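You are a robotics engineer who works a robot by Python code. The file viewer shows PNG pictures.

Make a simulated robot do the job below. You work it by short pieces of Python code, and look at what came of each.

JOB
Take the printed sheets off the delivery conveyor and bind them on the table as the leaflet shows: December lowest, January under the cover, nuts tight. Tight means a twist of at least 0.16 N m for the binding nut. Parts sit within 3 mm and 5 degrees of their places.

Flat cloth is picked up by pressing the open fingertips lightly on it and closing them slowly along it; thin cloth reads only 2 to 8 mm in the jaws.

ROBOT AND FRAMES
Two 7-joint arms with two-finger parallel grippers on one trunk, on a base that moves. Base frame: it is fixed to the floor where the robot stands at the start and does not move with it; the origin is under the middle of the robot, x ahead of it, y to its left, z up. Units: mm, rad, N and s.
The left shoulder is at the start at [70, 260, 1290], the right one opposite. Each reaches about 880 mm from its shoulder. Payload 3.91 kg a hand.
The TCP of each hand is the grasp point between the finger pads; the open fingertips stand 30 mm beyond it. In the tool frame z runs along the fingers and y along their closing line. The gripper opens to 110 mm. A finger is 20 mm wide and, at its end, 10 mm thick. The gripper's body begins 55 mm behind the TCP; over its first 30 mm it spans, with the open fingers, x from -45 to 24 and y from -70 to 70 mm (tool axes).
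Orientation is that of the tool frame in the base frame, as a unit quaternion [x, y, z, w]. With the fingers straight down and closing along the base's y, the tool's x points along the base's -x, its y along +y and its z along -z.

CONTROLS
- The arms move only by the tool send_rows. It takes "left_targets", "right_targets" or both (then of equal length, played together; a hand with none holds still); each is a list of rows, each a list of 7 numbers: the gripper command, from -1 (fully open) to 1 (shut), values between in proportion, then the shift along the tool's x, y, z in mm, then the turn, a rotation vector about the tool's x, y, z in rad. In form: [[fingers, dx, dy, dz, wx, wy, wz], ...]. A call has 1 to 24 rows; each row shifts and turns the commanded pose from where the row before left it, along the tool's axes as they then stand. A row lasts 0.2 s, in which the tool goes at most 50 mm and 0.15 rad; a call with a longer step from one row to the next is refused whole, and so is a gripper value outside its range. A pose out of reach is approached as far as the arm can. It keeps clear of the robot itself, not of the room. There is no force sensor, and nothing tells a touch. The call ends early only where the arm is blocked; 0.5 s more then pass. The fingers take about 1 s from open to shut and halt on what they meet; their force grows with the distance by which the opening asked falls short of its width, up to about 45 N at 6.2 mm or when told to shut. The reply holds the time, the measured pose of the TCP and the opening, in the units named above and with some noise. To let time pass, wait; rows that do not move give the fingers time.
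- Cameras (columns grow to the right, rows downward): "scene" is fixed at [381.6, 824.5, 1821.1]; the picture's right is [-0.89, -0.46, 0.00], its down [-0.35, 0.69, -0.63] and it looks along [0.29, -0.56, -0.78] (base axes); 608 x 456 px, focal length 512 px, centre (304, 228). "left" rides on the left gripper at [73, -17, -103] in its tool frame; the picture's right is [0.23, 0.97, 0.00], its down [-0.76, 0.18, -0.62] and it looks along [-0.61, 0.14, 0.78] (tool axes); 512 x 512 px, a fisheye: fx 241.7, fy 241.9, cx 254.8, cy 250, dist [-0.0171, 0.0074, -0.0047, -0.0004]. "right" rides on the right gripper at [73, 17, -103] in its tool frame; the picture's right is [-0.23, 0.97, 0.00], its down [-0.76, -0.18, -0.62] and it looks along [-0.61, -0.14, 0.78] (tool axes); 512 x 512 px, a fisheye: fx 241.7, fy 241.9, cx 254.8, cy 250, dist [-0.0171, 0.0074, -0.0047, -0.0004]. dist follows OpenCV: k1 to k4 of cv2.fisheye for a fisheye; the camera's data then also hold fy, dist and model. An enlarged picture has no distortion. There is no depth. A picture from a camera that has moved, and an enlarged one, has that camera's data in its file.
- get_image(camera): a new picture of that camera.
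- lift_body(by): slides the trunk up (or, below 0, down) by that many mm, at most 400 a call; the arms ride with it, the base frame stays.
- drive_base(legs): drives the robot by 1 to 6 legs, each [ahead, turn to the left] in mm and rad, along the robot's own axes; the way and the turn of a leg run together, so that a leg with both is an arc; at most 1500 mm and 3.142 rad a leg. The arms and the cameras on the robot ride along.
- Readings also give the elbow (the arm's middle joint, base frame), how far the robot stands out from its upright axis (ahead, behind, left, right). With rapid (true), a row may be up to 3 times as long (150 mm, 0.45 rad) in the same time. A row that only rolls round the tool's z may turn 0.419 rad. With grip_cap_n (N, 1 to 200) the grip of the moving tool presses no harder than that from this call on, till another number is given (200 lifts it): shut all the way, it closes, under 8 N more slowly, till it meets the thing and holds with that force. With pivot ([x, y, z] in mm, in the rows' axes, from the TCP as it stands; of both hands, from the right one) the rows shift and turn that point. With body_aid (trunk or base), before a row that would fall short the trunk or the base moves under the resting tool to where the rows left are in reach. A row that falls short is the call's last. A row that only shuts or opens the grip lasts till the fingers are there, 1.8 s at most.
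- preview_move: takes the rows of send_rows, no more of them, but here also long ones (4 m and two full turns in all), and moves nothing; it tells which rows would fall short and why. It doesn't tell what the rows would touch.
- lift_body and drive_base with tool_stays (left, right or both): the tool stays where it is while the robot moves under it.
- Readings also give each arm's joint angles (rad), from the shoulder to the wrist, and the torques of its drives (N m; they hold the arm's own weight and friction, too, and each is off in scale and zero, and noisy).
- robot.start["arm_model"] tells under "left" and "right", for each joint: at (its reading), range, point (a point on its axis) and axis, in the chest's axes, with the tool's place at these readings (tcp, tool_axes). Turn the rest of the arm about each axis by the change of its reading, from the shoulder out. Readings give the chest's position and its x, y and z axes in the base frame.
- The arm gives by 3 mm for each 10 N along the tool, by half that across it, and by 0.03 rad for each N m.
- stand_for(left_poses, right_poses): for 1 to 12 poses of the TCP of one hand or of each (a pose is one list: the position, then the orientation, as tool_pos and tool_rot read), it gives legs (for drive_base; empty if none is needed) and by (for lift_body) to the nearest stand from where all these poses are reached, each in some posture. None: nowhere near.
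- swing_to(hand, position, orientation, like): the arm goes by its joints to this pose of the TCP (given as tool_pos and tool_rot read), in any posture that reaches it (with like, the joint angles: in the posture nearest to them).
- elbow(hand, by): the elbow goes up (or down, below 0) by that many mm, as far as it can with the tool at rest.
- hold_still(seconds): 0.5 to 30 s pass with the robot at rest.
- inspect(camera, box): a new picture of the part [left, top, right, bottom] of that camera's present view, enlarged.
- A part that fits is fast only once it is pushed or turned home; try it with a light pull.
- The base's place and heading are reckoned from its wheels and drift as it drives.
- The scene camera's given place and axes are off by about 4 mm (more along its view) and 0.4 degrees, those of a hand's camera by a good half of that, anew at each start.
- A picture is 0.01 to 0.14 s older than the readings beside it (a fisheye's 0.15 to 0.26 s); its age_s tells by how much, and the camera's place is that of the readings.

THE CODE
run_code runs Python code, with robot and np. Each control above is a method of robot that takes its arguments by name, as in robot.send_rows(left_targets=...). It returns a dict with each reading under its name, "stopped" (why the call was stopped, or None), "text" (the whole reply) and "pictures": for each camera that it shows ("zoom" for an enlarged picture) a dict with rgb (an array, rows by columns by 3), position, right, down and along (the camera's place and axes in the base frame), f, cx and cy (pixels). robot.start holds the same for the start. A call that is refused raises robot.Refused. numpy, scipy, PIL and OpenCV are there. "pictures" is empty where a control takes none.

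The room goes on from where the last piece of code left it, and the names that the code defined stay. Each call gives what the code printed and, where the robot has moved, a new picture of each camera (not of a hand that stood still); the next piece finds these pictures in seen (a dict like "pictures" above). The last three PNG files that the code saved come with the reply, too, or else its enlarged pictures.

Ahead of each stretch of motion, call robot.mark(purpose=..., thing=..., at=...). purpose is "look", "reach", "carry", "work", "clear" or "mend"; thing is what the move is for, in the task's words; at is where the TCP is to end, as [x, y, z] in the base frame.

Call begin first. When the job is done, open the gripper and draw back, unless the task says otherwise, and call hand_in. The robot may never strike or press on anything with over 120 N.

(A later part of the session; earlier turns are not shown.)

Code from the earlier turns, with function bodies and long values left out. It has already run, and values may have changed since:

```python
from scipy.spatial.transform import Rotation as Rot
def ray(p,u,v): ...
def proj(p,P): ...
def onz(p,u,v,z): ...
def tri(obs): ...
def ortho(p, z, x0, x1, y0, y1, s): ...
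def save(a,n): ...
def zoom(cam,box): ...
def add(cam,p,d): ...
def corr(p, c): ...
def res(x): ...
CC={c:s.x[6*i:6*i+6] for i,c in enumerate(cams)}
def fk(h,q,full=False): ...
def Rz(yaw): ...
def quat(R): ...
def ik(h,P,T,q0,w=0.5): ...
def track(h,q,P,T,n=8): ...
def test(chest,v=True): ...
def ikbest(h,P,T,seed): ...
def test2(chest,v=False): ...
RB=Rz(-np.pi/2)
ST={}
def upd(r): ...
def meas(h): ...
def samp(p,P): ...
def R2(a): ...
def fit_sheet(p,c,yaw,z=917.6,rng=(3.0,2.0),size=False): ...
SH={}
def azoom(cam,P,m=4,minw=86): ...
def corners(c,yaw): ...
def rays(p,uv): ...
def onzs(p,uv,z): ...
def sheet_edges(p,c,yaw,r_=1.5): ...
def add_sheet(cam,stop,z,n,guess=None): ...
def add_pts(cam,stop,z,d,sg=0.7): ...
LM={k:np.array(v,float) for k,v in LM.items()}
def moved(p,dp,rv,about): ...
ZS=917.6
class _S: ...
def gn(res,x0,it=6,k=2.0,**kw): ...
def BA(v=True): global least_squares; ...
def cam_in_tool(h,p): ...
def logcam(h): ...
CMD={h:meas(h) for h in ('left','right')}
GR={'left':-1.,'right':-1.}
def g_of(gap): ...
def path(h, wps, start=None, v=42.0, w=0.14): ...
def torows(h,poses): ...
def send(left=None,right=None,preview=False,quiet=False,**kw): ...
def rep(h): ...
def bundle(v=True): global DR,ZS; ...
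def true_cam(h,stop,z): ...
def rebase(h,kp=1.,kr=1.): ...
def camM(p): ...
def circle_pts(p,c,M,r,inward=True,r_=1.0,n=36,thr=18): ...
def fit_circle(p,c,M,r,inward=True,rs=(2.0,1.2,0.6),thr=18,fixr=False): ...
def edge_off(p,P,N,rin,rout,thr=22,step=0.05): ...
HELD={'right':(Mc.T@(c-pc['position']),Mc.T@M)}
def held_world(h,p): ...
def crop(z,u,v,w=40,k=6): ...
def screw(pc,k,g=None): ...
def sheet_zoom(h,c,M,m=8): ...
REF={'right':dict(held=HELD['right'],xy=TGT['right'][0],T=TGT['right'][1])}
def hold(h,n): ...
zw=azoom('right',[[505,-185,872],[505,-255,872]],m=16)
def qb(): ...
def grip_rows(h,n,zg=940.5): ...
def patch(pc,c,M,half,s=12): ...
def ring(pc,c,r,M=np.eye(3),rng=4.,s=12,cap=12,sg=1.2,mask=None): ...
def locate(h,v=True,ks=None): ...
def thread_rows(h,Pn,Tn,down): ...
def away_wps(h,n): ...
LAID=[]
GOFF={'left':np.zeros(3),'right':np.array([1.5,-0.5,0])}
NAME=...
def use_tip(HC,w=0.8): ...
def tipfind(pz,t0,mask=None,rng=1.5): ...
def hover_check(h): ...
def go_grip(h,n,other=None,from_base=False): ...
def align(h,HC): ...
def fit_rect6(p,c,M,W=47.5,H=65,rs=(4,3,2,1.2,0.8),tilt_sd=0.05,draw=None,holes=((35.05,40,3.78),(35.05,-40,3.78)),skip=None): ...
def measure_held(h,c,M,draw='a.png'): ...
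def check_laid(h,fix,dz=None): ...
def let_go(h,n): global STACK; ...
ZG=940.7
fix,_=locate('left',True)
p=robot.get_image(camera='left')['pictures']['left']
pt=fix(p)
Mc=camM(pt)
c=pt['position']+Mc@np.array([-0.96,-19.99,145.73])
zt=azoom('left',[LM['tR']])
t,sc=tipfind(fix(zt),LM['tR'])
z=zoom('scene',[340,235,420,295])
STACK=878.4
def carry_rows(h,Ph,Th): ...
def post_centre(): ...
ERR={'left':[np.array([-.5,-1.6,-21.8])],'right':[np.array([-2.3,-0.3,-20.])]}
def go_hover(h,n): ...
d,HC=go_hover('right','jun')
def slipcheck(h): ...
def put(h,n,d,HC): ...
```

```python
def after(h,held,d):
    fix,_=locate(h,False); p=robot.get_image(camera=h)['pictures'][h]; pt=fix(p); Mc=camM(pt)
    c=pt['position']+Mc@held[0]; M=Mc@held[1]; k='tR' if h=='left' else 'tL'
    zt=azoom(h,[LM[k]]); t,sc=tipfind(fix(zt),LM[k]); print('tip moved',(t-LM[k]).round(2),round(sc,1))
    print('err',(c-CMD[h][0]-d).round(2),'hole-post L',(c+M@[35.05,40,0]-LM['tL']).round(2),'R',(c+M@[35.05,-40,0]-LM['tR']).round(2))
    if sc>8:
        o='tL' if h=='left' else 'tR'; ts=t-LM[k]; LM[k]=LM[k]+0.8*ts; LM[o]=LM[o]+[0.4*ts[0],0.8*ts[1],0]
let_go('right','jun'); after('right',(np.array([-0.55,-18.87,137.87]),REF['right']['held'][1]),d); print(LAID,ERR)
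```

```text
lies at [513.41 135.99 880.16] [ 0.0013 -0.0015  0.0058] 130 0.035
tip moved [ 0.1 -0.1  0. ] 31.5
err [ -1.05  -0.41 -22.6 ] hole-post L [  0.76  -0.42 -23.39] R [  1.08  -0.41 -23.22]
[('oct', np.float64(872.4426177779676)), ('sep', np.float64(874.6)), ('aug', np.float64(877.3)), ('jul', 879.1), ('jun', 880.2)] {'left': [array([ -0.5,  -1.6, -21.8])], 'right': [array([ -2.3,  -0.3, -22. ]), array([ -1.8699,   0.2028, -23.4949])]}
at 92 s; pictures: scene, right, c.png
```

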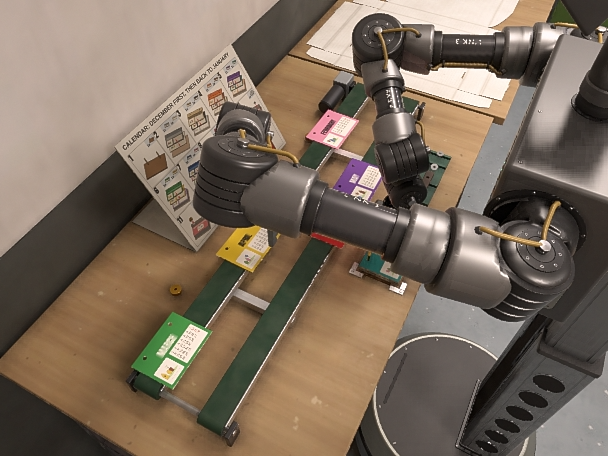

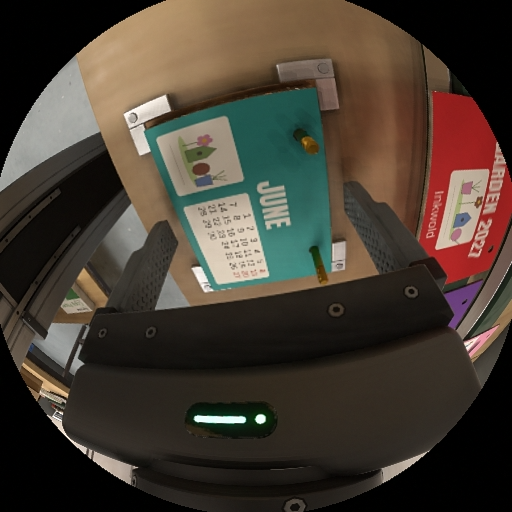

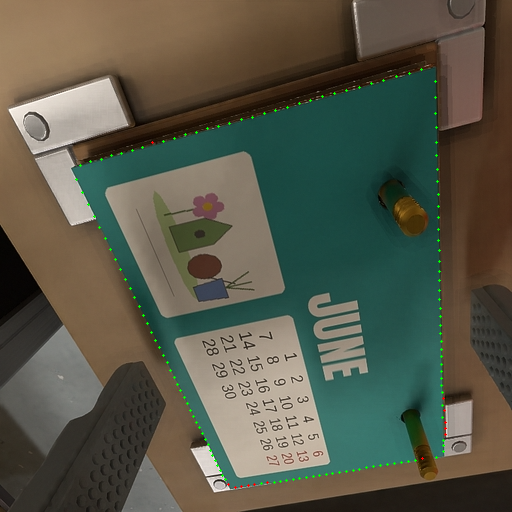

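```python
def put(h,n,d,HC):
    c,M,eL,eR,ts,sc=HC; held=HELD[h]
    ERR[h].append(c-CMD[h][0]-d)
    if sc>4:
        k='tR' if h=='left' else 'tL'; o='tL' if h=='left' else 'tR'
        LM[k]=LM[k]+0.9*ts; LM[o]=LM[o]+[0.4*ts[0],0.9*ts[1],0]
    eL=c+M@[35.05,40,0]-LM['tL']; eR=c+M@[35.05,-40,0]-LM['tR']
    e=(eL+eR)/2+[0.4,0,0]; dy=np.clip((eL[0]-eR[0])/80,-.02,.02); print('to correct',e.round(2),round(dy,4))
    assert np.hypot(e[0],e[1])<2.5 and 1.<e[2]<10,'offset too large'
    P0,T0=CMD[h]; Tn=R2(dy)@T0; Pn=P0-0.85*np.array([e[0],e[1],0])+(np.eye(3)-R2(dy))@[35,0,0]
    REF[h]['T']=R2(dy/2)@T0
    down=c[2]-(STACK+8.2+d[2]); gap=e[2]-1.6
    z1=[z for z in (gap-3.5,gap-2,gap-.7) if z>0.3] or [0.]
    if z1[0]>0.8: z1=[0.3]+z1
    zs=z1+[z for z in (gap+.7,gap+2.2,gap+4.5,gap+8,gap+13,gap+19,gap+25,gap+30) if z<down-2]+[down]
    send(**{h:[(Pn-[0.5*z/down,0,z],Tn,1) for z in zs]})
    s=slipcheck(h)
    if s: print('SLIPPED'); return held
    let_go(h,n); after(h,held,d)
def go_hover(h,n):
    p=robot.get_image(camera=h)['pictures'][h]; Mc=camM(corr(p,CC[h])); R_=REF[h]
    d=R_['T']@CMD[h][1].T@Mc@(HELD[h][0]-R_['held'][0]); print('in-hand shift',d.round(2))
    assert abs(d).max()<6
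    Ph=post_centre()+[-0.4,0,1.6+3.5]-np.mean(ERR[h],0)-d
    robot.mark(purpose='carry',thing=NAME[n],at=[Ph[0],Ph[1],STACK+28])
    send(**{h:carry_rows(h,Ph,R_['T'])},quiet=True); upd(robot.hold_still(seconds=0.5)); rep(h)
    HC=hover_check(h); print('ERR',(HC[0]-CMD[h][0]-d).round(2),'mean so far',np.mean(ERR[h],0).round(2))
    return d,HC
STACK=880.1; GOFF['right']=np.array([1.5,0.5,1.2])
go_grip('right','may',from_base=True)
d,HC=go_hover('right','may')
```

```text
right t 95.2 pos [654.3  -6.1 940.4] err [-1.14 -0.81 -1.5 ] rot err [-0.0028  0.0028 -0.0013] gap 94.2 q [1.644, 0.291, -1.997, 2.014, -1.175, -0.101, -1.471]
held right [654.5  -6.4 918.2] [0.0006 0.0016 0.0085] inliers 157 0.048 in cam [ -0.15 -18.25 140.85]
in-hand shift [-0.02 -0.15  0.27]
right t 98.7 pos [515.3 137.  941.9] err [0.06 0.34 1.62] rot err [0.0014 0.0043 0.0005] gap 94.2 q [1.607, -0.211, -1.922, 2.149, -1.246, -0.162, -0.838]
held right [513.9 136.  919.6] [ 0.0033 -0.0013  0.0163] inliers 170 0.055 in cam [ -0.12 -18.25 140.64]
slip [ 0.03  0.   -0.22] [-0.0001 -0.0001  0.0007]
sFL [ 0.42 -0.17  0.  ] 7.5; sNL [-0.33 -0.17  0.  ] 13.2; camera fix [-0.1465  0.1734 -1.0578  0.0001 -0.      0.    ]
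tip seen [-0.05 -0.05  0.  ] 27.42
hole-post L [-0.02 -0.11  5.98] R [ 0.48 -0.1   5.71] tilt [ 0.0034 -0.0013]
ERR [ -1.45  -0.37 -22.05] mean so far [ -2.08  -0.05 -22.75]
at 99 s; pictures: scene, right, a.png, b.png
```

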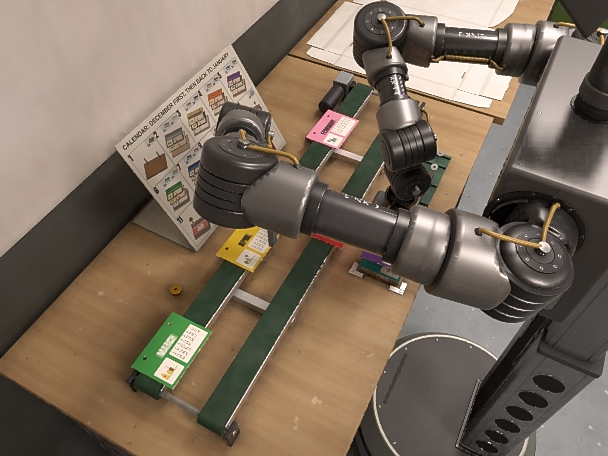

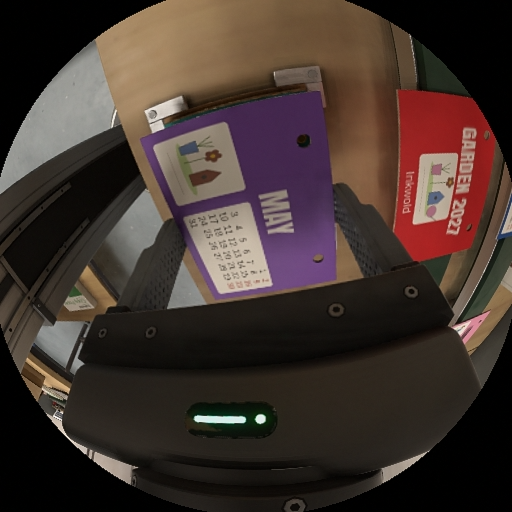

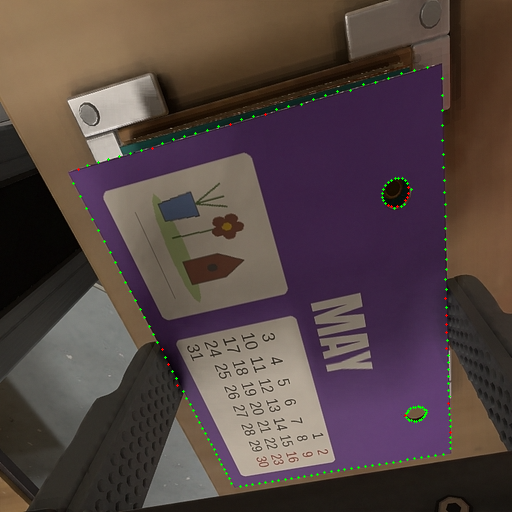

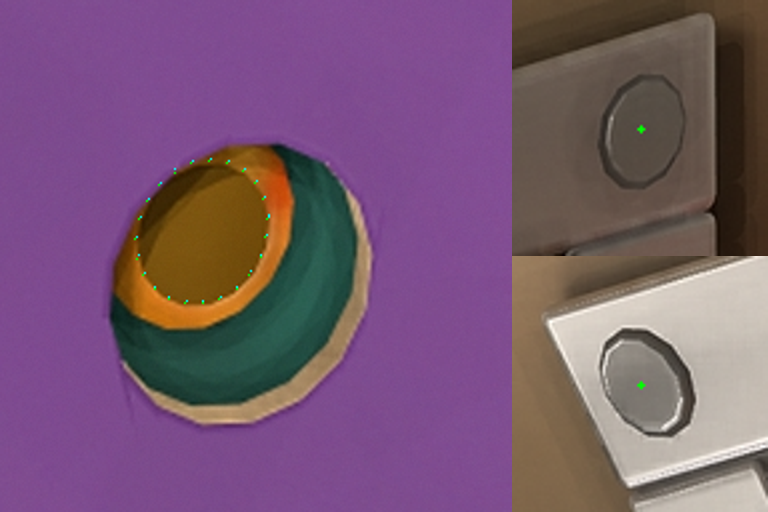

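```python
held=put('right','may',d,HC); print(LAID[-1])
```

```text
to correct [ 0.67 -0.06  5.85] -0.0059
right t 101.1 pos [514.1 136.9 911.1] err [-0.07 -0.02  0.75] rot err [ 0.      0.     -0.0006] gap 94.2 q [1.566, -0.222, -1.983, 2.108, -1.215, -0.209, -0.862]
held right [512.2 136.  889. ] [ 0.0016 -0.0016  0.0089] inliers 158 0.053 in cam [ -0.14 -18.31 140.68]
slip [-0.02 -0.06  0.04] [-0.001  0.001  0.   ]
lies at [512.91 136.53 882.08] [-0.0025 -0.002   0.0092] 108 0.035
tip moved [-0.25  0.    0.  ] 31.2
err [ -1.2   -0.46 -22.33] hole-post L [ -0.43  -0.2  -24.25] R [ -0.67  -0.2  -24.52]
('may', 882.1)
at 102 s; pictures: scene, right, a.png, c.png
```

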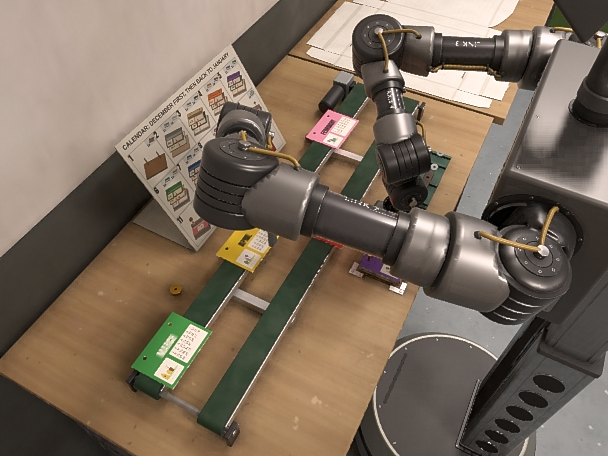

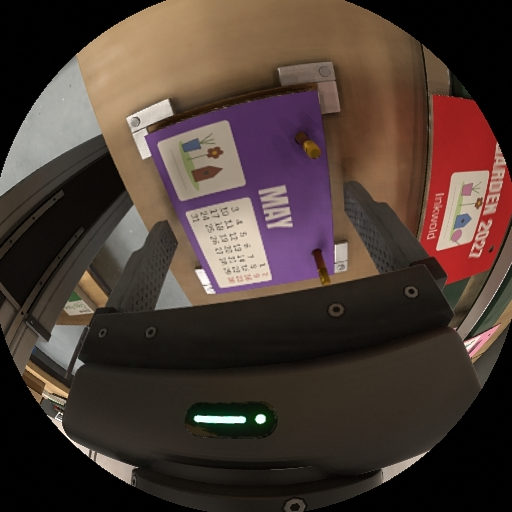

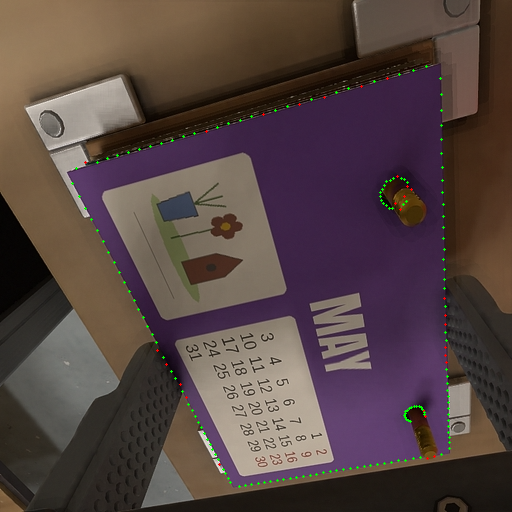

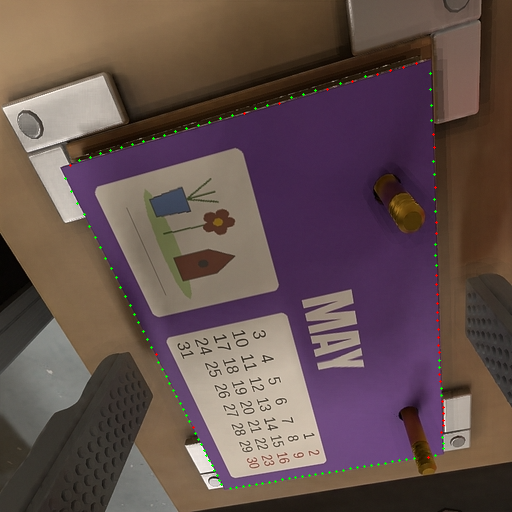

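```python
BX,BD=0.25,0.25
def put(h,n,d,HC):
    c,M,eL,eR,ts,sc=HC; held=HELD[h]
    ERR[h].append(c-CMD[h][0]-d)
    if sc>4:
        k='tR' if h=='left' else 'tL'; o='tL' if h=='left' else 'tR'
        LM[k]=LM[k]+0.9*ts; LM[o]=LM[o]+[0.6*ts[0],0.9*ts[1],0]
    eL=c+M@[35.05,40,0]-LM['tL']; eR=c+M@[35.05,-40,0]-LM['tR']
    e=(eL+eR)/2+[BX,0,0]; dy=0.7*np.clip((eL[0]-eR[0])/80,-.02,.02); print('to correct',e.round(2),round(dy,4))
    assert np.hypot(e[0],e[1])<2.5 and 1.<e[2]<10,'offset too large'
    P0,T0=CMD[h]; Tn=R2(dy)@T0; Pn=P0-0.85*np.array([e[0],e[1],0])+(np.eye(3)-R2(dy))@[35,0,0]
    REF[h]['T']=R2(dy/2)@T0
    down=c[2]-(STACK+8.2+d[2]); gap=e[2]-1.6
    z1=[z for z in (gap-3.5,gap-2,gap-.7) if z>0.3] or [0.]
    if z1[0]>0.8: z1=[0.3]+z1
    zs=z1+[z for z in (gap+.7,gap+2.2,gap+4.5,gap+8,gap+13,gap+19,gap+25,gap+30) if z<down-2]+[down]
    send(**{h:[(Pn-[BD*z/down,0,z],Tn,1) for z in zs]})
    s=slipcheck(h)
    if s: print('SLIPPED'); return held
    let_go(h,n); after(h,held,d)
go_grip('left','apr',other='feb')
d,HC=go_hover('left','apr')
```

```text
left t 106.3 pos [793.9 280.  939.5] err [ 2.08 -1.11 -1.2 ] rot err [0.     0.0028 0.0007] gap 94.0 q [1.679, 0.257, -2.101, 1.477, -1.08, 0.152, -1.929]
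held left [792.5 281.  918.6] [ 0.0014 -0.016  -0.0246] inliers 135 0.033 in cam [ -1.05 -18.62 144.67]
in-hand shift [-0.01  1.56  0.81]
left t 110.5 pos [513.9 135.5 938.1] err [ 0.45 -0.9  -0.69] rot err [-0.0018 -0.0012 -0.0039] gap 94.0 q [1.6, -0.164, -1.974, 2.201, -1.215, -0.209, -0.808]
held left [514.2 137.7 917. ] [-0.0008 -0.0169  0.0055] inliers 139 0.028 in cam [ -1.01 -18.7  144.66]
slip [ 0.04 -0.08 -0.01] [ 0.0014 -0.0013 -0.0011]
sFR [0.   0.08 0.  ] 12.7; sNR [0.   0.08 0.  ] 13.0; camera fix [ 0.0001 -0.0764  0.0002 -0.     -0.      0.    ]
tip seen [0.1 0.  0. ] 15.15
hole-post L [1.06 1.   4.85] R [0.57 1.   4.91] tilt [-0.0008 -0.0169]
ERR [  0.72  -0.38 -22.61] mean so far [ -0.5  -1.6 -21.8]
at 111 s; pictures: scene, right, left, a.png, b.png
```

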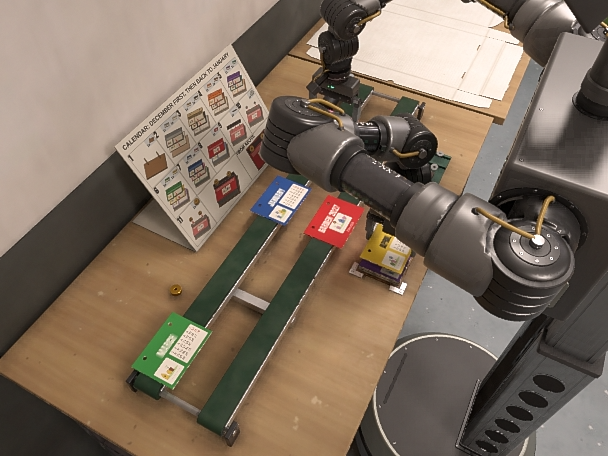

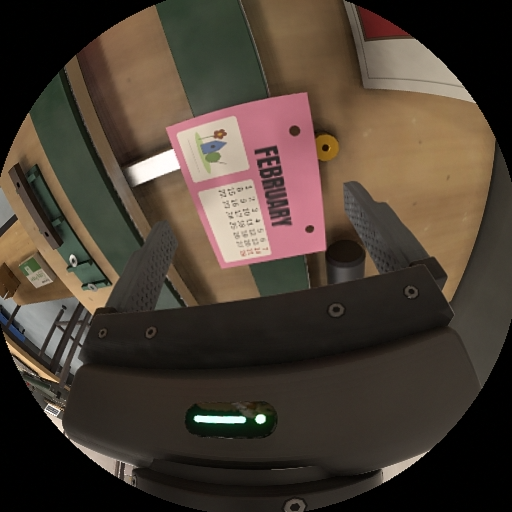

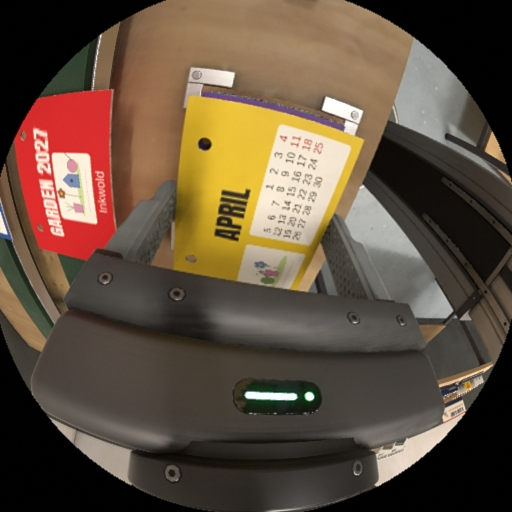

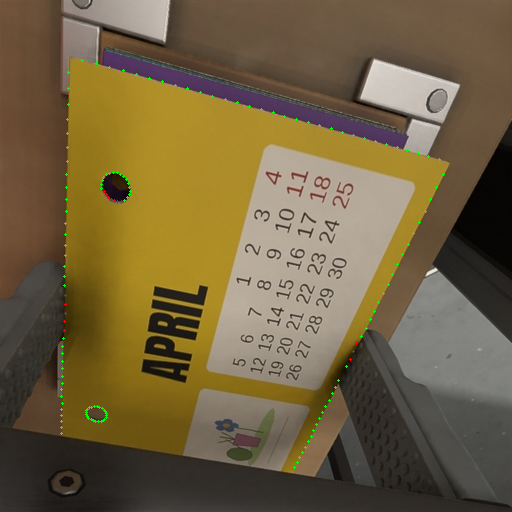

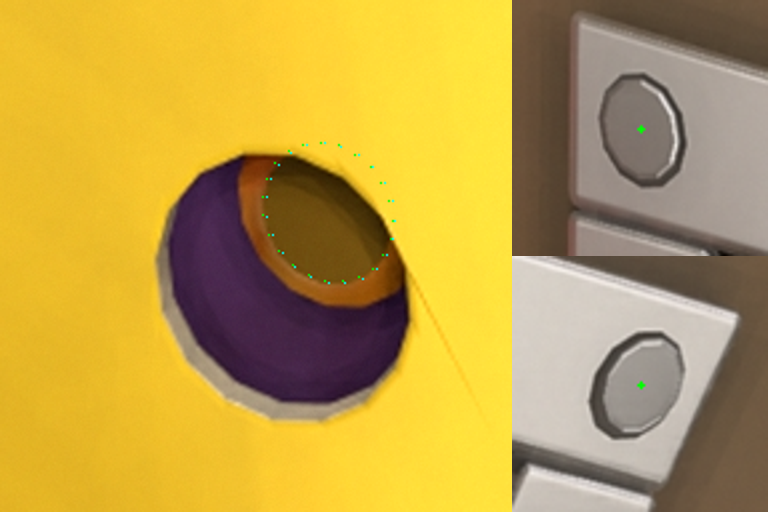

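```python
held=put('left','apr',d,HC); print(LAID[-1])
zn2=azoom('right',[[857,-136,876]]); zf=azoom('right',corners(*SH['feb']),m=6)
c,yaw,sz,k,e=fit_sheet(corr(zf,CC['right']),SH['feb'][0],SH['feb'][1],z=ZS,rng=(3.5,3.5,3,2,1.5)); print(c-SH['feb'][0],sz)
add_sheet('right',8,zf,'feb'); save(zn2['rgb'],'b.png')
```

```text
to correct [0.99 1.   4.88] 0.0046
left t 112.8 pos [514.3 133.7 912. ] err [ 1.94 -1.69 -0.51] rot err [-0.0004  0.0002  0.0028] gap 94.0 q [1.539, -0.173, -2.019, 2.147, -1.204, -0.26, -0.843]
held left [514.3 134.5 892.3] [ 0.001  -0.0219  0.0152] inliers 137 0.042 in cam [ -0.97 -18.63 144.63]
slip [ 0.04  0.07 -0.03] [ 0.002 -0.004 -0.003]
lies at [513.21 136.42 884.81] [ 0.0003 -0.0141  0.0138] 106 0.017
tip moved [-0.15  0.1   0.  ] 30.0
err [  0.89  -0.65 -22.07] hole-post L [ -0.27   0.02 -20.94] R [ -0.1    0.03 -20.85]
('apr', 884.8)
[0.8323 0.3868 0.    ] [ 94.9185 129.8809]
at 113 s; pictures: scene, left, a.png, c.png, b.png
```

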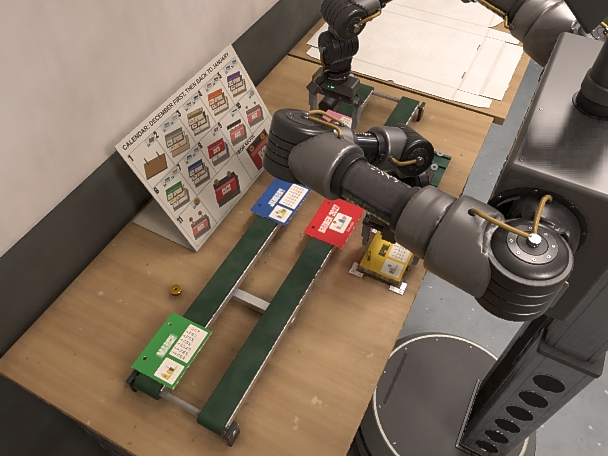

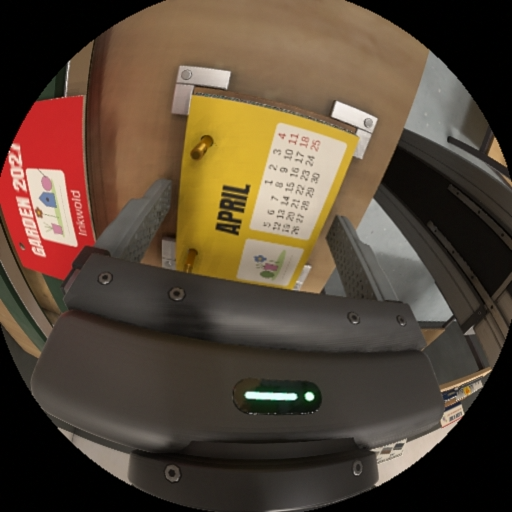

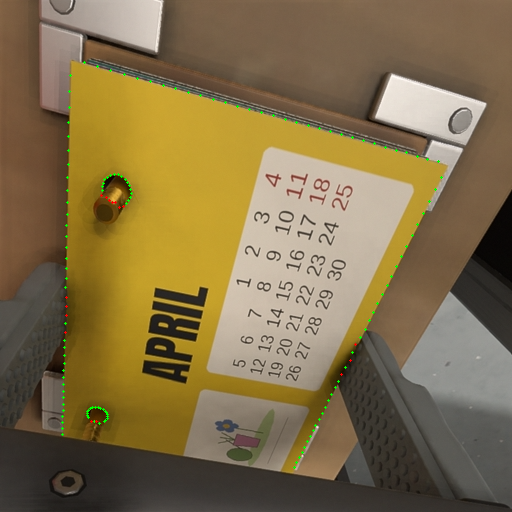

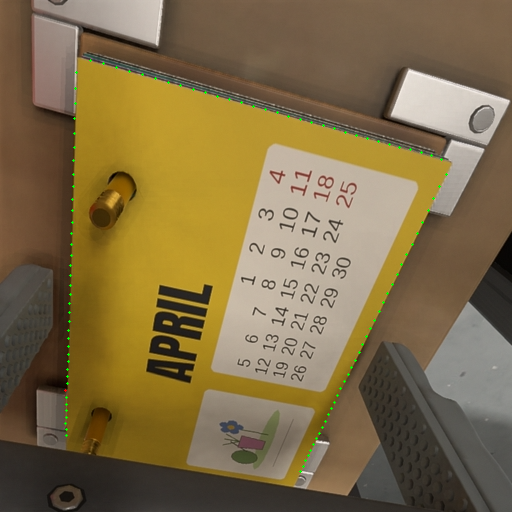

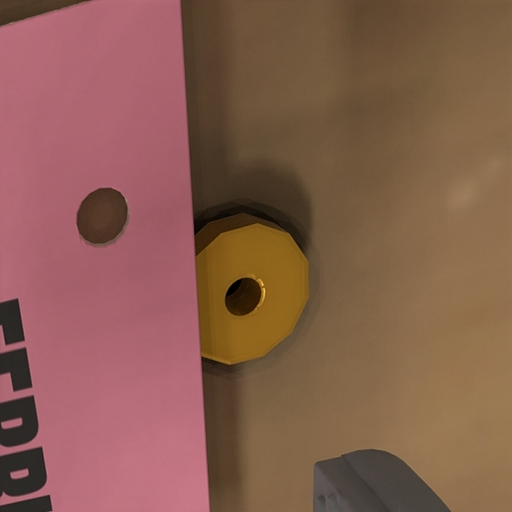

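```python
STACK=883.8; TH=1.7; ERR['left']=[np.array([-.5,-1.6,-21.8]),np.array([.72,-.38,-22.6]),np.array([.7,-.6,-22.2])]
go_grip('left','mar',from_base=True)
zn1=azoom('left',[[889,439,876]]); 
d,HC=go_hover('left','mar')
```

```text
left t 118.5 pos [789.6 566.6 940.9] err [-0.13 -0.54  0.2 ] rot err [-0.      0.0028  0.0002] gap 93.9 q [1.682, 0.787, -2.152, 1.374, -1.093, 0.175, -2.517]
held left [789.4 566.5 918. ] [ 0.0017 -0.0055  0.0119] inliers 135 0.057 in cam [ -0.91 -19.39 144.98]
in-hand shift [-0.06  1.13  0.09]
left t 123.7 pos [511.8 134.4 938.5] err [-0.88 -1.79 -1.41] rot err [ 0.001  -0.0012  0.0023] gap 93.9 q [1.62, -0.188, -2.021, 2.194, -1.159, -0.218, -0.798]
held left [512.5 136.4 917.4] [ 0.0002 -0.0029  0.0122] inliers 144 0.029 in cam [ -1.04 -19.36 145.05]
slip [-0.13  0.03  0.08] [0.0018 0.0039 0.0017]
sFR [ 0.67 -0.17  0.  ] 13.0; sNR [ 0.5  -0.17  0.  ] 13.3; camera fix [-0.5502  0.151  -0.2418  0.0001  0.0003  0.    ]
tip seen [-0.2  0.   0. ] 11.26
hole-post L [-1.47  0.11  4.56] R [-1.39  0.12  4.54] tilt [ 0.0003 -0.0026]
ERR [ -0.72  -0.78 -22.84] mean so far [  0.31  -0.86 -22.2 ]
at 124 s; pictures: scene, left, a.png, b.png
```

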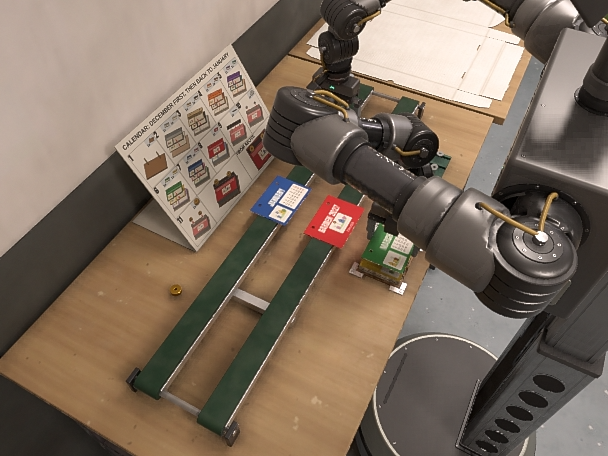

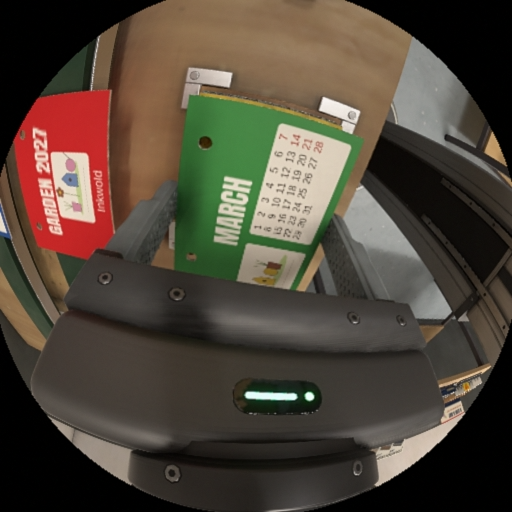

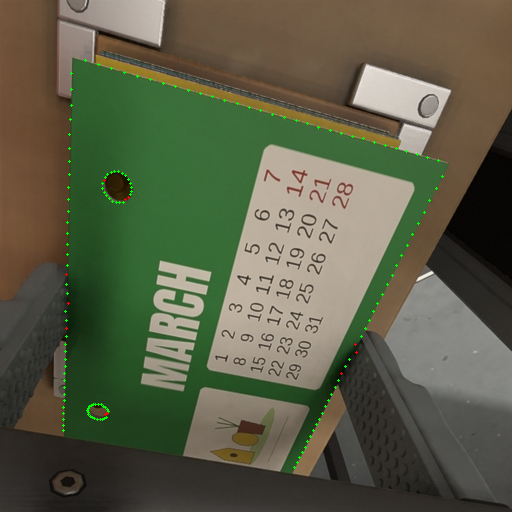

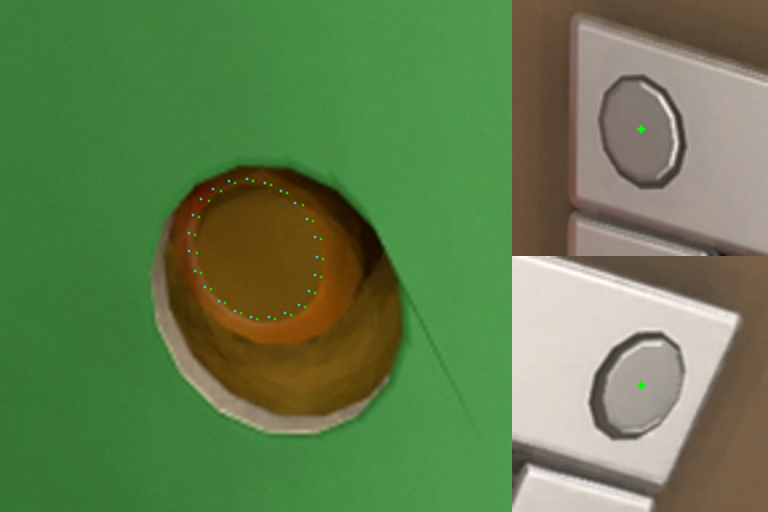

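```python
held=put('left','mar',d,HC); print(LAID[-1])
assert held is None
go_grip('right','feb',other='jan')
zn2b=azoom('right',[[857,-136,876]])
d,HC=go_hover('right','feb')
```

```text
to correct [-1.03  0.11  4.55] -0.0012
left t 126.1 pos [514.  134.2 913.4] err [ 0.69 -1.93 -1.44] rot err [ 0.001  -0.0012  0.0035] gap 93.9 q [1.56, -0.188, -2.066, 2.14, -1.148, -0.265, -0.848]
held left [512.5 135.4 893.2] [-0.001  -0.0018  0.0111] inliers 136 0.053 in cam [ -1.03 -19.41 145.12]
slip [ 0.01 -0.05  0.07] [ 0.001 -0.     0.   ]
lies at [512.77 135.99 886.85] [ 0.0008 -0.0314  0.0114] 103 0.029
tip moved [0.05 0.05 0.  ] 32.5
err [ -0.    -1.34 -22.78] hole-post L [ -0.    -0.51 -20.46] R [  0.14  -0.5  -20.47]
('mar', 886.9)
right t 130.4 pos [ 796.7 -147.9  941.9] err [ 0.18 -0.51 -0.  ] rot err [0.0057 0.0028 0.0024] gap 93.7 q [1.658, 0.497, -2.093, 1.489, -1.094, 0.117, -2.126]
held right [ 795.1 -148.3  920.4] [ 0.0008  0.0027 -0.0255] inliers 177 0.034 in cam [ -0.4  -19.68 140.65]
in-hand shift [-0.01  1.12 -0.45]
right t 134.9 pos [514.  135.  941.3] err [-0.69 -0.55  0.53] rot err [ 0.0014 -0.0014 -0.0007] gap 93.7 q [1.621, -0.225, -1.963, 2.145, -1.199, -0.176, -0.833]
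held right [512.6 135.  919.4] [-0.0039 -0.001   0.0091] inliers 172 0.042 in cam [ -0.44 -19.77 140.64]
slip [-0.04 -0.09 -0.01] [-0.0012  0.      0.0003]
sFL [-0.17 -1.67  0.  ] 6.6; sNL [-0.92 -1.5   0.  ] 13.2; camera fix [ 0.3912  1.5323 -1.0463  0.0005 -0.0003  0.0013]
tip seen [-0.3  -0.15  0.  ] 25.37
hole-post L [-0.04  0.05  5.56] R [-0.08  0.06  5.83] tilt [-0.0033 -0.0013]
ERR [ -1.53  -0.08 -21.97] mean so far [ -1.87  -0.16 -22.51]
at 135 s; pictures: scene, right, left, c.png, a.png, b.png
```

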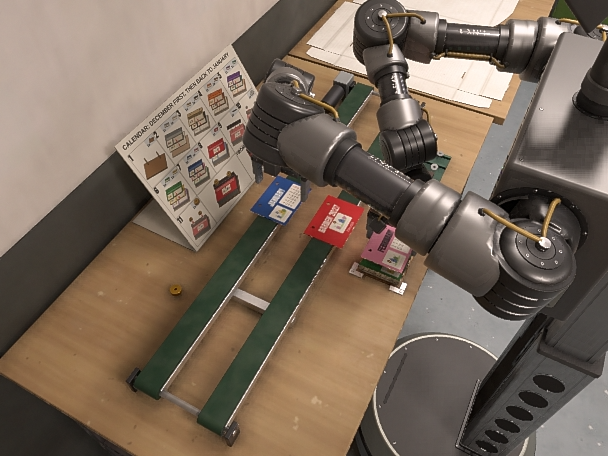

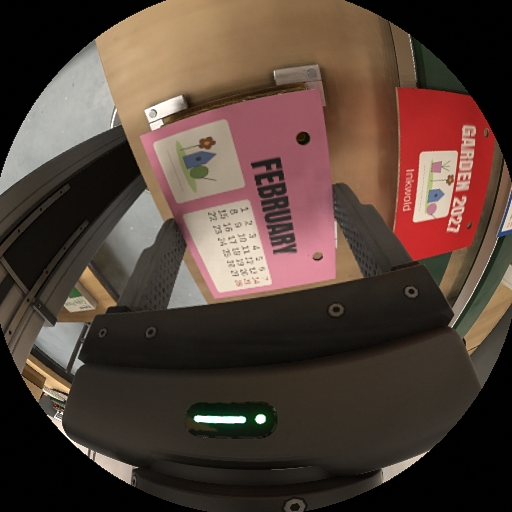

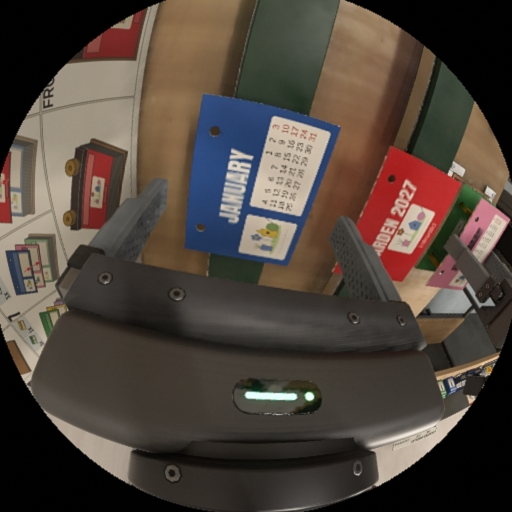

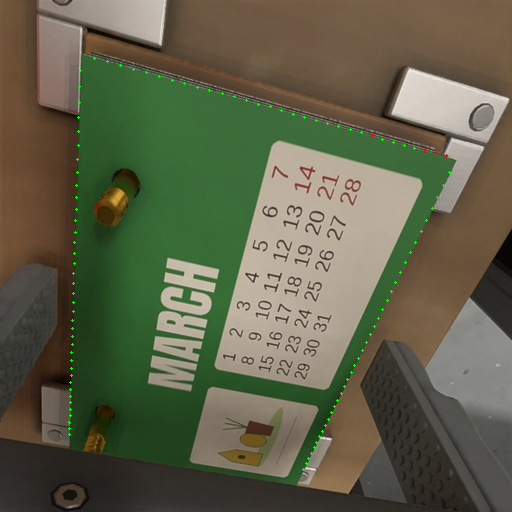

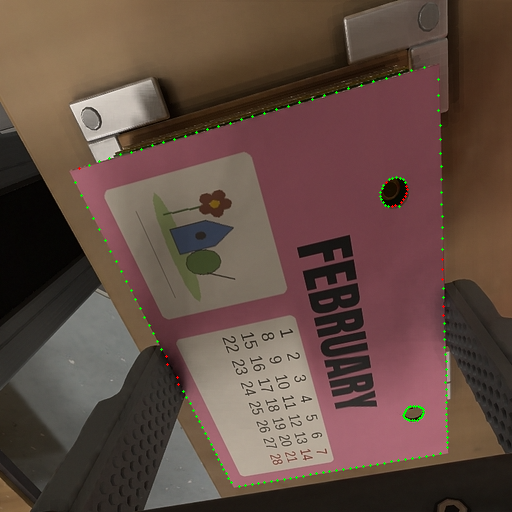

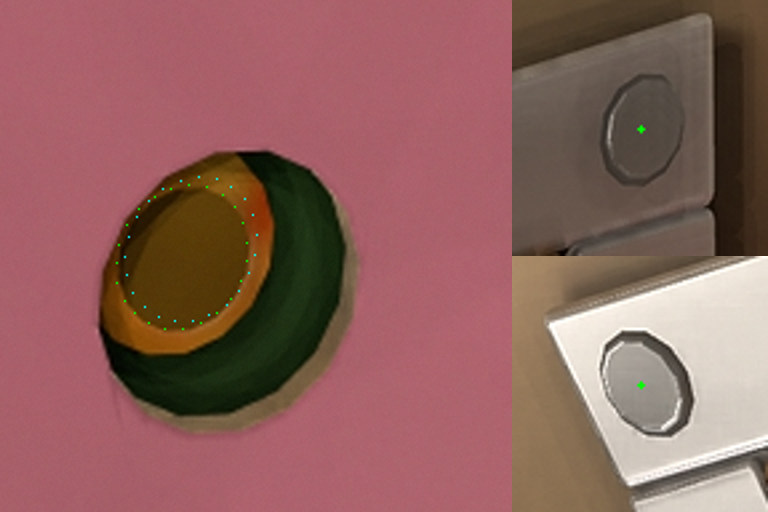

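```python
held=put('right','feb',d,HC); print(LAID[-1])
zl_=zoom('left',[0,100,140,330]); save(np.rot90(zl_['rgb'],-1),'b.png')
```

```text
to correct [0.41 0.19 5.69] 0.0011
right t 137.3 pos [513.6 134.3 915.7] err [-0.49 -1.05  0.03] rot err [ 0.0014 -0.0014 -0.0018] gap 93.7 q [1.562, -0.229, -2.016, 2.1, -1.187, -0.229, -0.873]
held right [513.2 136.4 893.3] [-0.0028 -0.0019  0.0117] inliers 168 0.035 in cam [ -0.41 -19.73 140.56]
slip [ 0.04  0.04 -0.08] [0.001 0.    0.   ]
lies at [512.86 136.47 887.93] [-0.0011 -0.0022  0.0105] 138 0.031
tip moved [-0.05  0.1   0.  ] 29.1
err [ -1.22  -0.03 -23.  ] hole-post L [ -0.04   0.03 -20.61] R [ -0.2    0.03 -20.29]
('feb', 887.9)
at 138 s; pictures: scene, right, a.png, c.png, b.png
```

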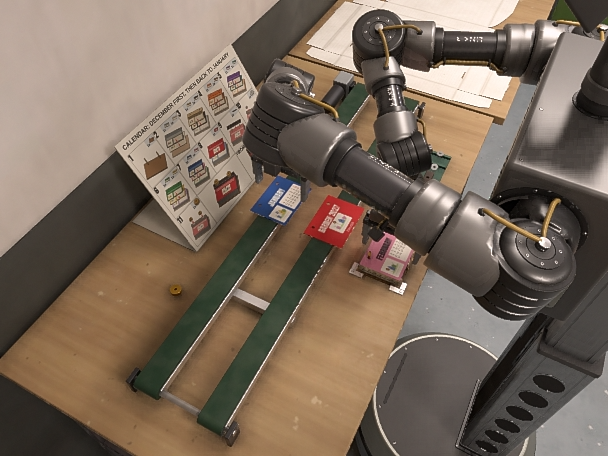

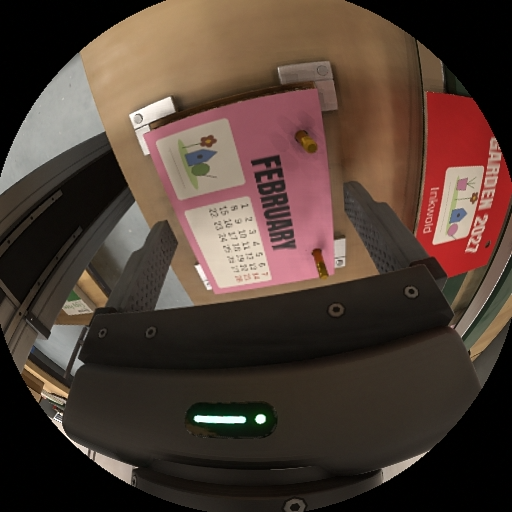

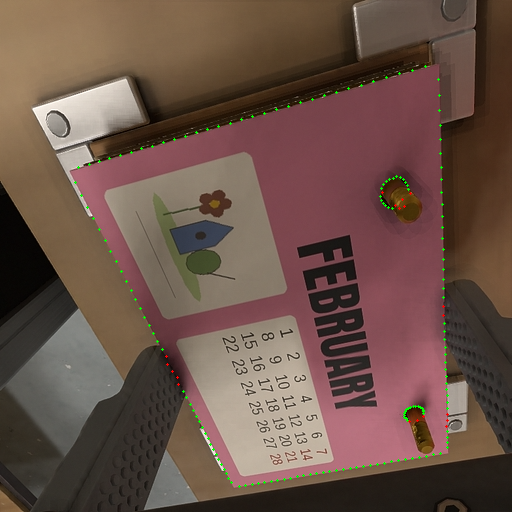

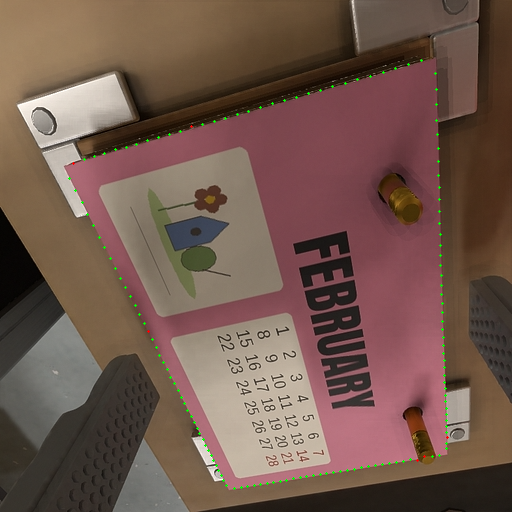

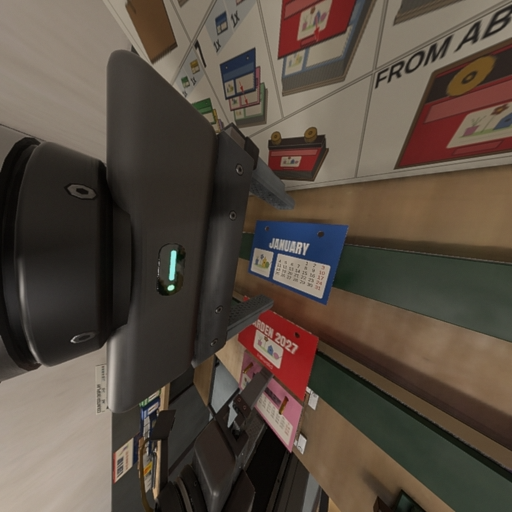

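```python
STACK=887.7; TH=1.75
P0,T0=CMD['right']
wr=[([P0[0],P0[1],958],None,-1,30),([P0[0]-2,P0[1]-45,990],None,-1),([506,-105,995],Rz(-np.pi/2),-1),([506,-130,985],None,-1,25)]
go_grip('left','jan',other=wr)
d,HC=go_hover('left','jan')
zbar=azoom('right',[[490,-160,880],[520,-160,880],[490,-15,880],[520,-15,880]],m=8); zw=azoom('right',[[505,-185,872],[505,-255,872]],m=16)
save(np.hstack([zbar['rgb'],zw['rgb']]),'c.png')
```

```text
left t 144.9 pos [794.2 135.4 977.6] err [ 1.24 -2.75 36.9 ] rot err [ 0.     0.    -0.002] gap 0.1 q [1.716, -0.086, -2.084, 1.248, -1.11, 0.298, -1.784]
Traceback (most recent call last):
  File "code71", line 5, in <module>
    go_grip('left','jan',other=wr)
    ~~~~~~~^^^^^^^^^^^^^^^^^^^^^^^
  File "code54", line 13, in go_grip
    assert 92.5<ST[h+'_finger_gap']<96,'no sheet'
           ^^^^^^^^^^^^^^^^^^^^^^^^^^^
AssertionError: no sheet
at 145 s; pictures: scene, right, left
```

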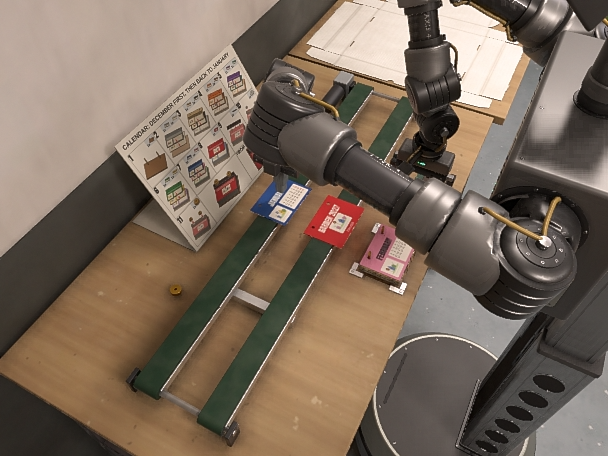

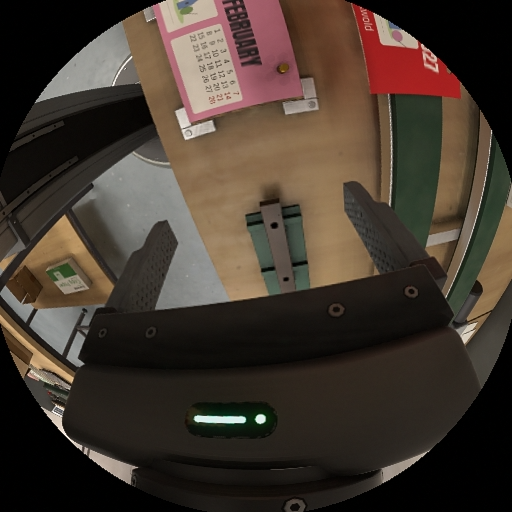

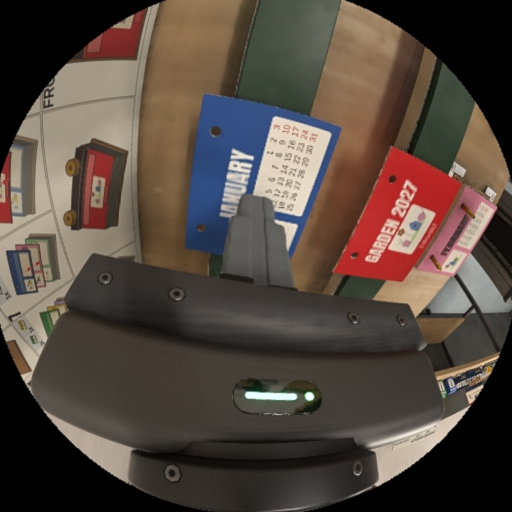

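```python
print(ST['text']); print(CMD['right'][0],CMD['left'][0])
print(robot.preview_move(right_targets=[[-1,-40,0,0,0,0,0],[-1,-40,0,0,0,0,0],[-1,-30,0,5,0,0,0]])['text'])
print(robot.preview_move(left_targets=[[-1,0,0,20,0,0,0],[-1,0,0,17,0,0,0]])['text'])
```

```text
t: 144.9
left_tool_pos: [794.2, 135.4, 977.6]
left_tool_rot: [-0.702, 0.712, 0.0, 0.0]
left_finger_gap: 0.1
left_joint angles: [1.716, -0.086, -2.084, 1.248, -1.11, 0.298, -1.784]
left_joint torques: [33.68, 0.98, 7.88, -2.88, 0.06, -0.03, -0.07]
left_elbow: [672.2, 320.3, 1331.1]
right_tool_pos: [510.5, 13.8, 990.1]
right_tool_rot: [0.705, 0.71, -0.002, -0.001]
right_finger_gap: 110.2
right_joint angles: [2.107, -0.213, -2.45, 2.505, -0.506, -0.291, -0.867]
right_joint torques: [14.46, 4.22, 2.74, 1.53, -0.07, -0.07, -0.03]
right_elbow: [622.8, -37.1, 1453.9]
left joints allow a turn about the tool's z of: [1.571, -4.887]
trunk travel left (down, up): [-800.0, 140.0]
robot x, y, heading: [225.9, 125.3, -0.004]
stands out: [623.0, 284.0, 323.0, 328.0]
chest position: [227.4, 124.7, 1291.8]
chest axes: [[1.0, -0.0062, -0.0002], [0.0062, 1.0, 0.0], [0.0002, 0.0, 1.0]]
[ 506. -130.  985.] [792.9629 138.1475 940.7   ]
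right hand would fall short: row 1, 2, 3 (row 1: joint 3, 4 at its end (1 is at the shoulder); short by 35.0 mm and 0.0 rad; the last pose is in reach with the trunk moved by 100.0 mm; with body_aid the robot looks for a place from which the rows are in reach)
every row is in reach
at 145 s; pictures: scene
```

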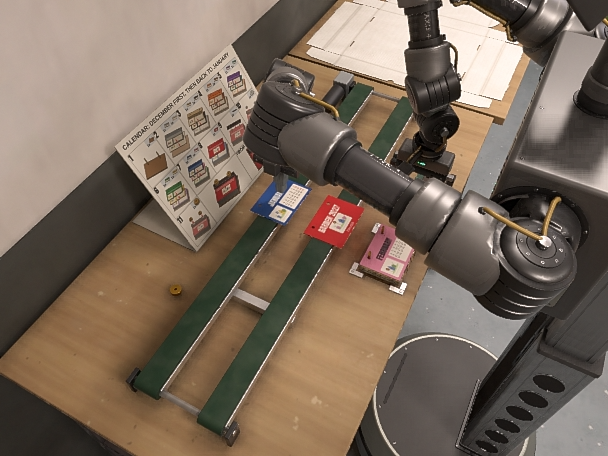

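```python
def send(left=None,right=None,preview=False,quiet=False,**kw):
    D={h:list(p) for h,p in (('left',left),('right',right)) if p}
    n=max(len(p) for p in D.values())
    for h in D: D[h]+=[D[h][-1]]*(n-len(D[h]))
    if preview:
        k=int(np.ceil(n/24)); idx=sorted(set(list(range(k-1,n,k))+[n-1]))[-24:]
        return robot.preview_move(**{h+'_targets':torows(h,[D[h][i] for i in idx]) for h in D})['text']
    if n>2:
        pv=send(preview=True,**D)
        if 'short' in pv and not kw.get('body_aid'): raise RuntimeError('preview: '+pv)
    nch=int(np.ceil(n/24)); per=int(np.ceil(n/nch))
    for i in range(0,n,per):
        r=upd(robot.send_rows(**{h+'_targets':torows(h,D[h][i:i+per]) for h in D},**kw))
        for h in D: CMD[h]=D[h][min(i+per,n)-1][:2]; GR[h]=D[h][min(i+per,n)-1][2]
        if r['stopped'] or any(np.linalg.norm(meas(h)[0]-CMD[h][0])>9 for h in D): print('STOPPED',r['stopped']); print(r['text']); raise RuntimeError('stopped')
    if not quiet:
        for h in D: rep(h)
    return r
c,yaw=SH['jan']; CMD['left']=(np.array([c[0],c[1],980.]),Rz(np.pi/2+yaw)); GR['left']=-1
P,T=meas('right'); CMD['right']=(P+[0.5,0,0],Rot.from_rotvec([0,0,0]).as_matrix()@T); print(Rot.from_matrix(T@RB.T).as_rotvec())
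Pg=np.array([c[0],c[1],ZG+1]); T=Rz(np.pi/2+yaw)
pr=path('right',[([570,-20,990],RB,-1),([620,-130,985],RB,-1)])
pl=hold('left',6)+path('left',[(Pg+[0,0,10],T,-1,22),(Pg,None,None,12)])
robot.mark(purpose='mend',thing=NAME['jan'],at=list(Pg))
send(left=pl,right=pr); assert ST['left_finger_gap']>105
robot.mark(purpose='reach',thing=NAME['jan'],at=list(Pg))
send(left=[(Pg,T,1)],grip_cap_n=22)
assert 92.5<ST['left_finger_gap']<96
measure_held('left',c,R2(yaw))
d,HC=go_hover('left','jan')
zbar=azoom('right',[[490,-160,880],[520,-160,880],[490,-15,880],[520,-15,880]],m=8); zw=azoom('right',[[505,-185,872],[505,-255,872]],m=16)
save(np.hstack([zbar['rgb'],zw['rgb']]),'c.png')
```

```text
[-0.0014  0.0042  0.0071]
left t 147.2 pos [792.5 135.3 939.6] err [-0.46 -2.85 -2.1 ] rot err [-0.0014 -0.0014 -0.0048] gap 109.5 q [1.651, -0.098, -2.114, 1.213, -1.072, 0.258, -1.796]
right t 147.2 pos [ 619.4 -131.7  986.2] err [-0.6 -1.7  1.2] rot err [ 0.0014 -0.0042  0.0057] gap 110.2 q [1.866, 0.621, -2.196, 2.302, -1.073, -0.11, -1.574]
left t 148.3 pos [792.3 134.  939.7] err [-0.66 -4.15 -2.  ] rot err [-0.0014 -0.0014 -0.0048] gap 94.1 q [1.649, -0.099, -2.115, 1.206, -1.07, 0.26, -1.798]
held left [792.2 137.2 918.5] [-0.0008  0.0056 -0.0147] inliers 139 0.047 in cam [ -1.29 -18.62 146.14]
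in-hand shift [ 0.    2.51 -0.34]
left t 152.3 pos [513.5 132.7 939.5] err [ 1.   -2.04 -1.01] rot err [0.001  0.0017 0.    ] gap 94.1 q [1.595, -0.169, -1.969, 2.19, -1.22, -0.204, -0.808]
held left [513.1 135.6 918.1] [0.0021 0.0169 0.0098] inliers 149 0.023 in cam [ -1.34 -18.59 146.27]
slip [-0.05  0.03  0.12] [-0.0008  0.0013  0.0004]
sFR [-0.25 -0.67  0.  ] 12.6; sNR [-0.5  -0.75  0.  ] 12.3; camera fix [ 0.2994  0.6414 -0.3533  0.0003 -0.0002 -0.0006]
tip seen [0.25 0.05 0.  ] 19.13
hole-post L [ 0.64 -0.21  4.56] R [ 0.39 -0.21  4.36] tilt [0.0024 0.0167]
ERR [  0.97  -0.95 -22.42] mean so far [  0.05  -0.84 -22.36]
at 152 s; pictures: scene, right, left, a.png, b.png, c.png
```

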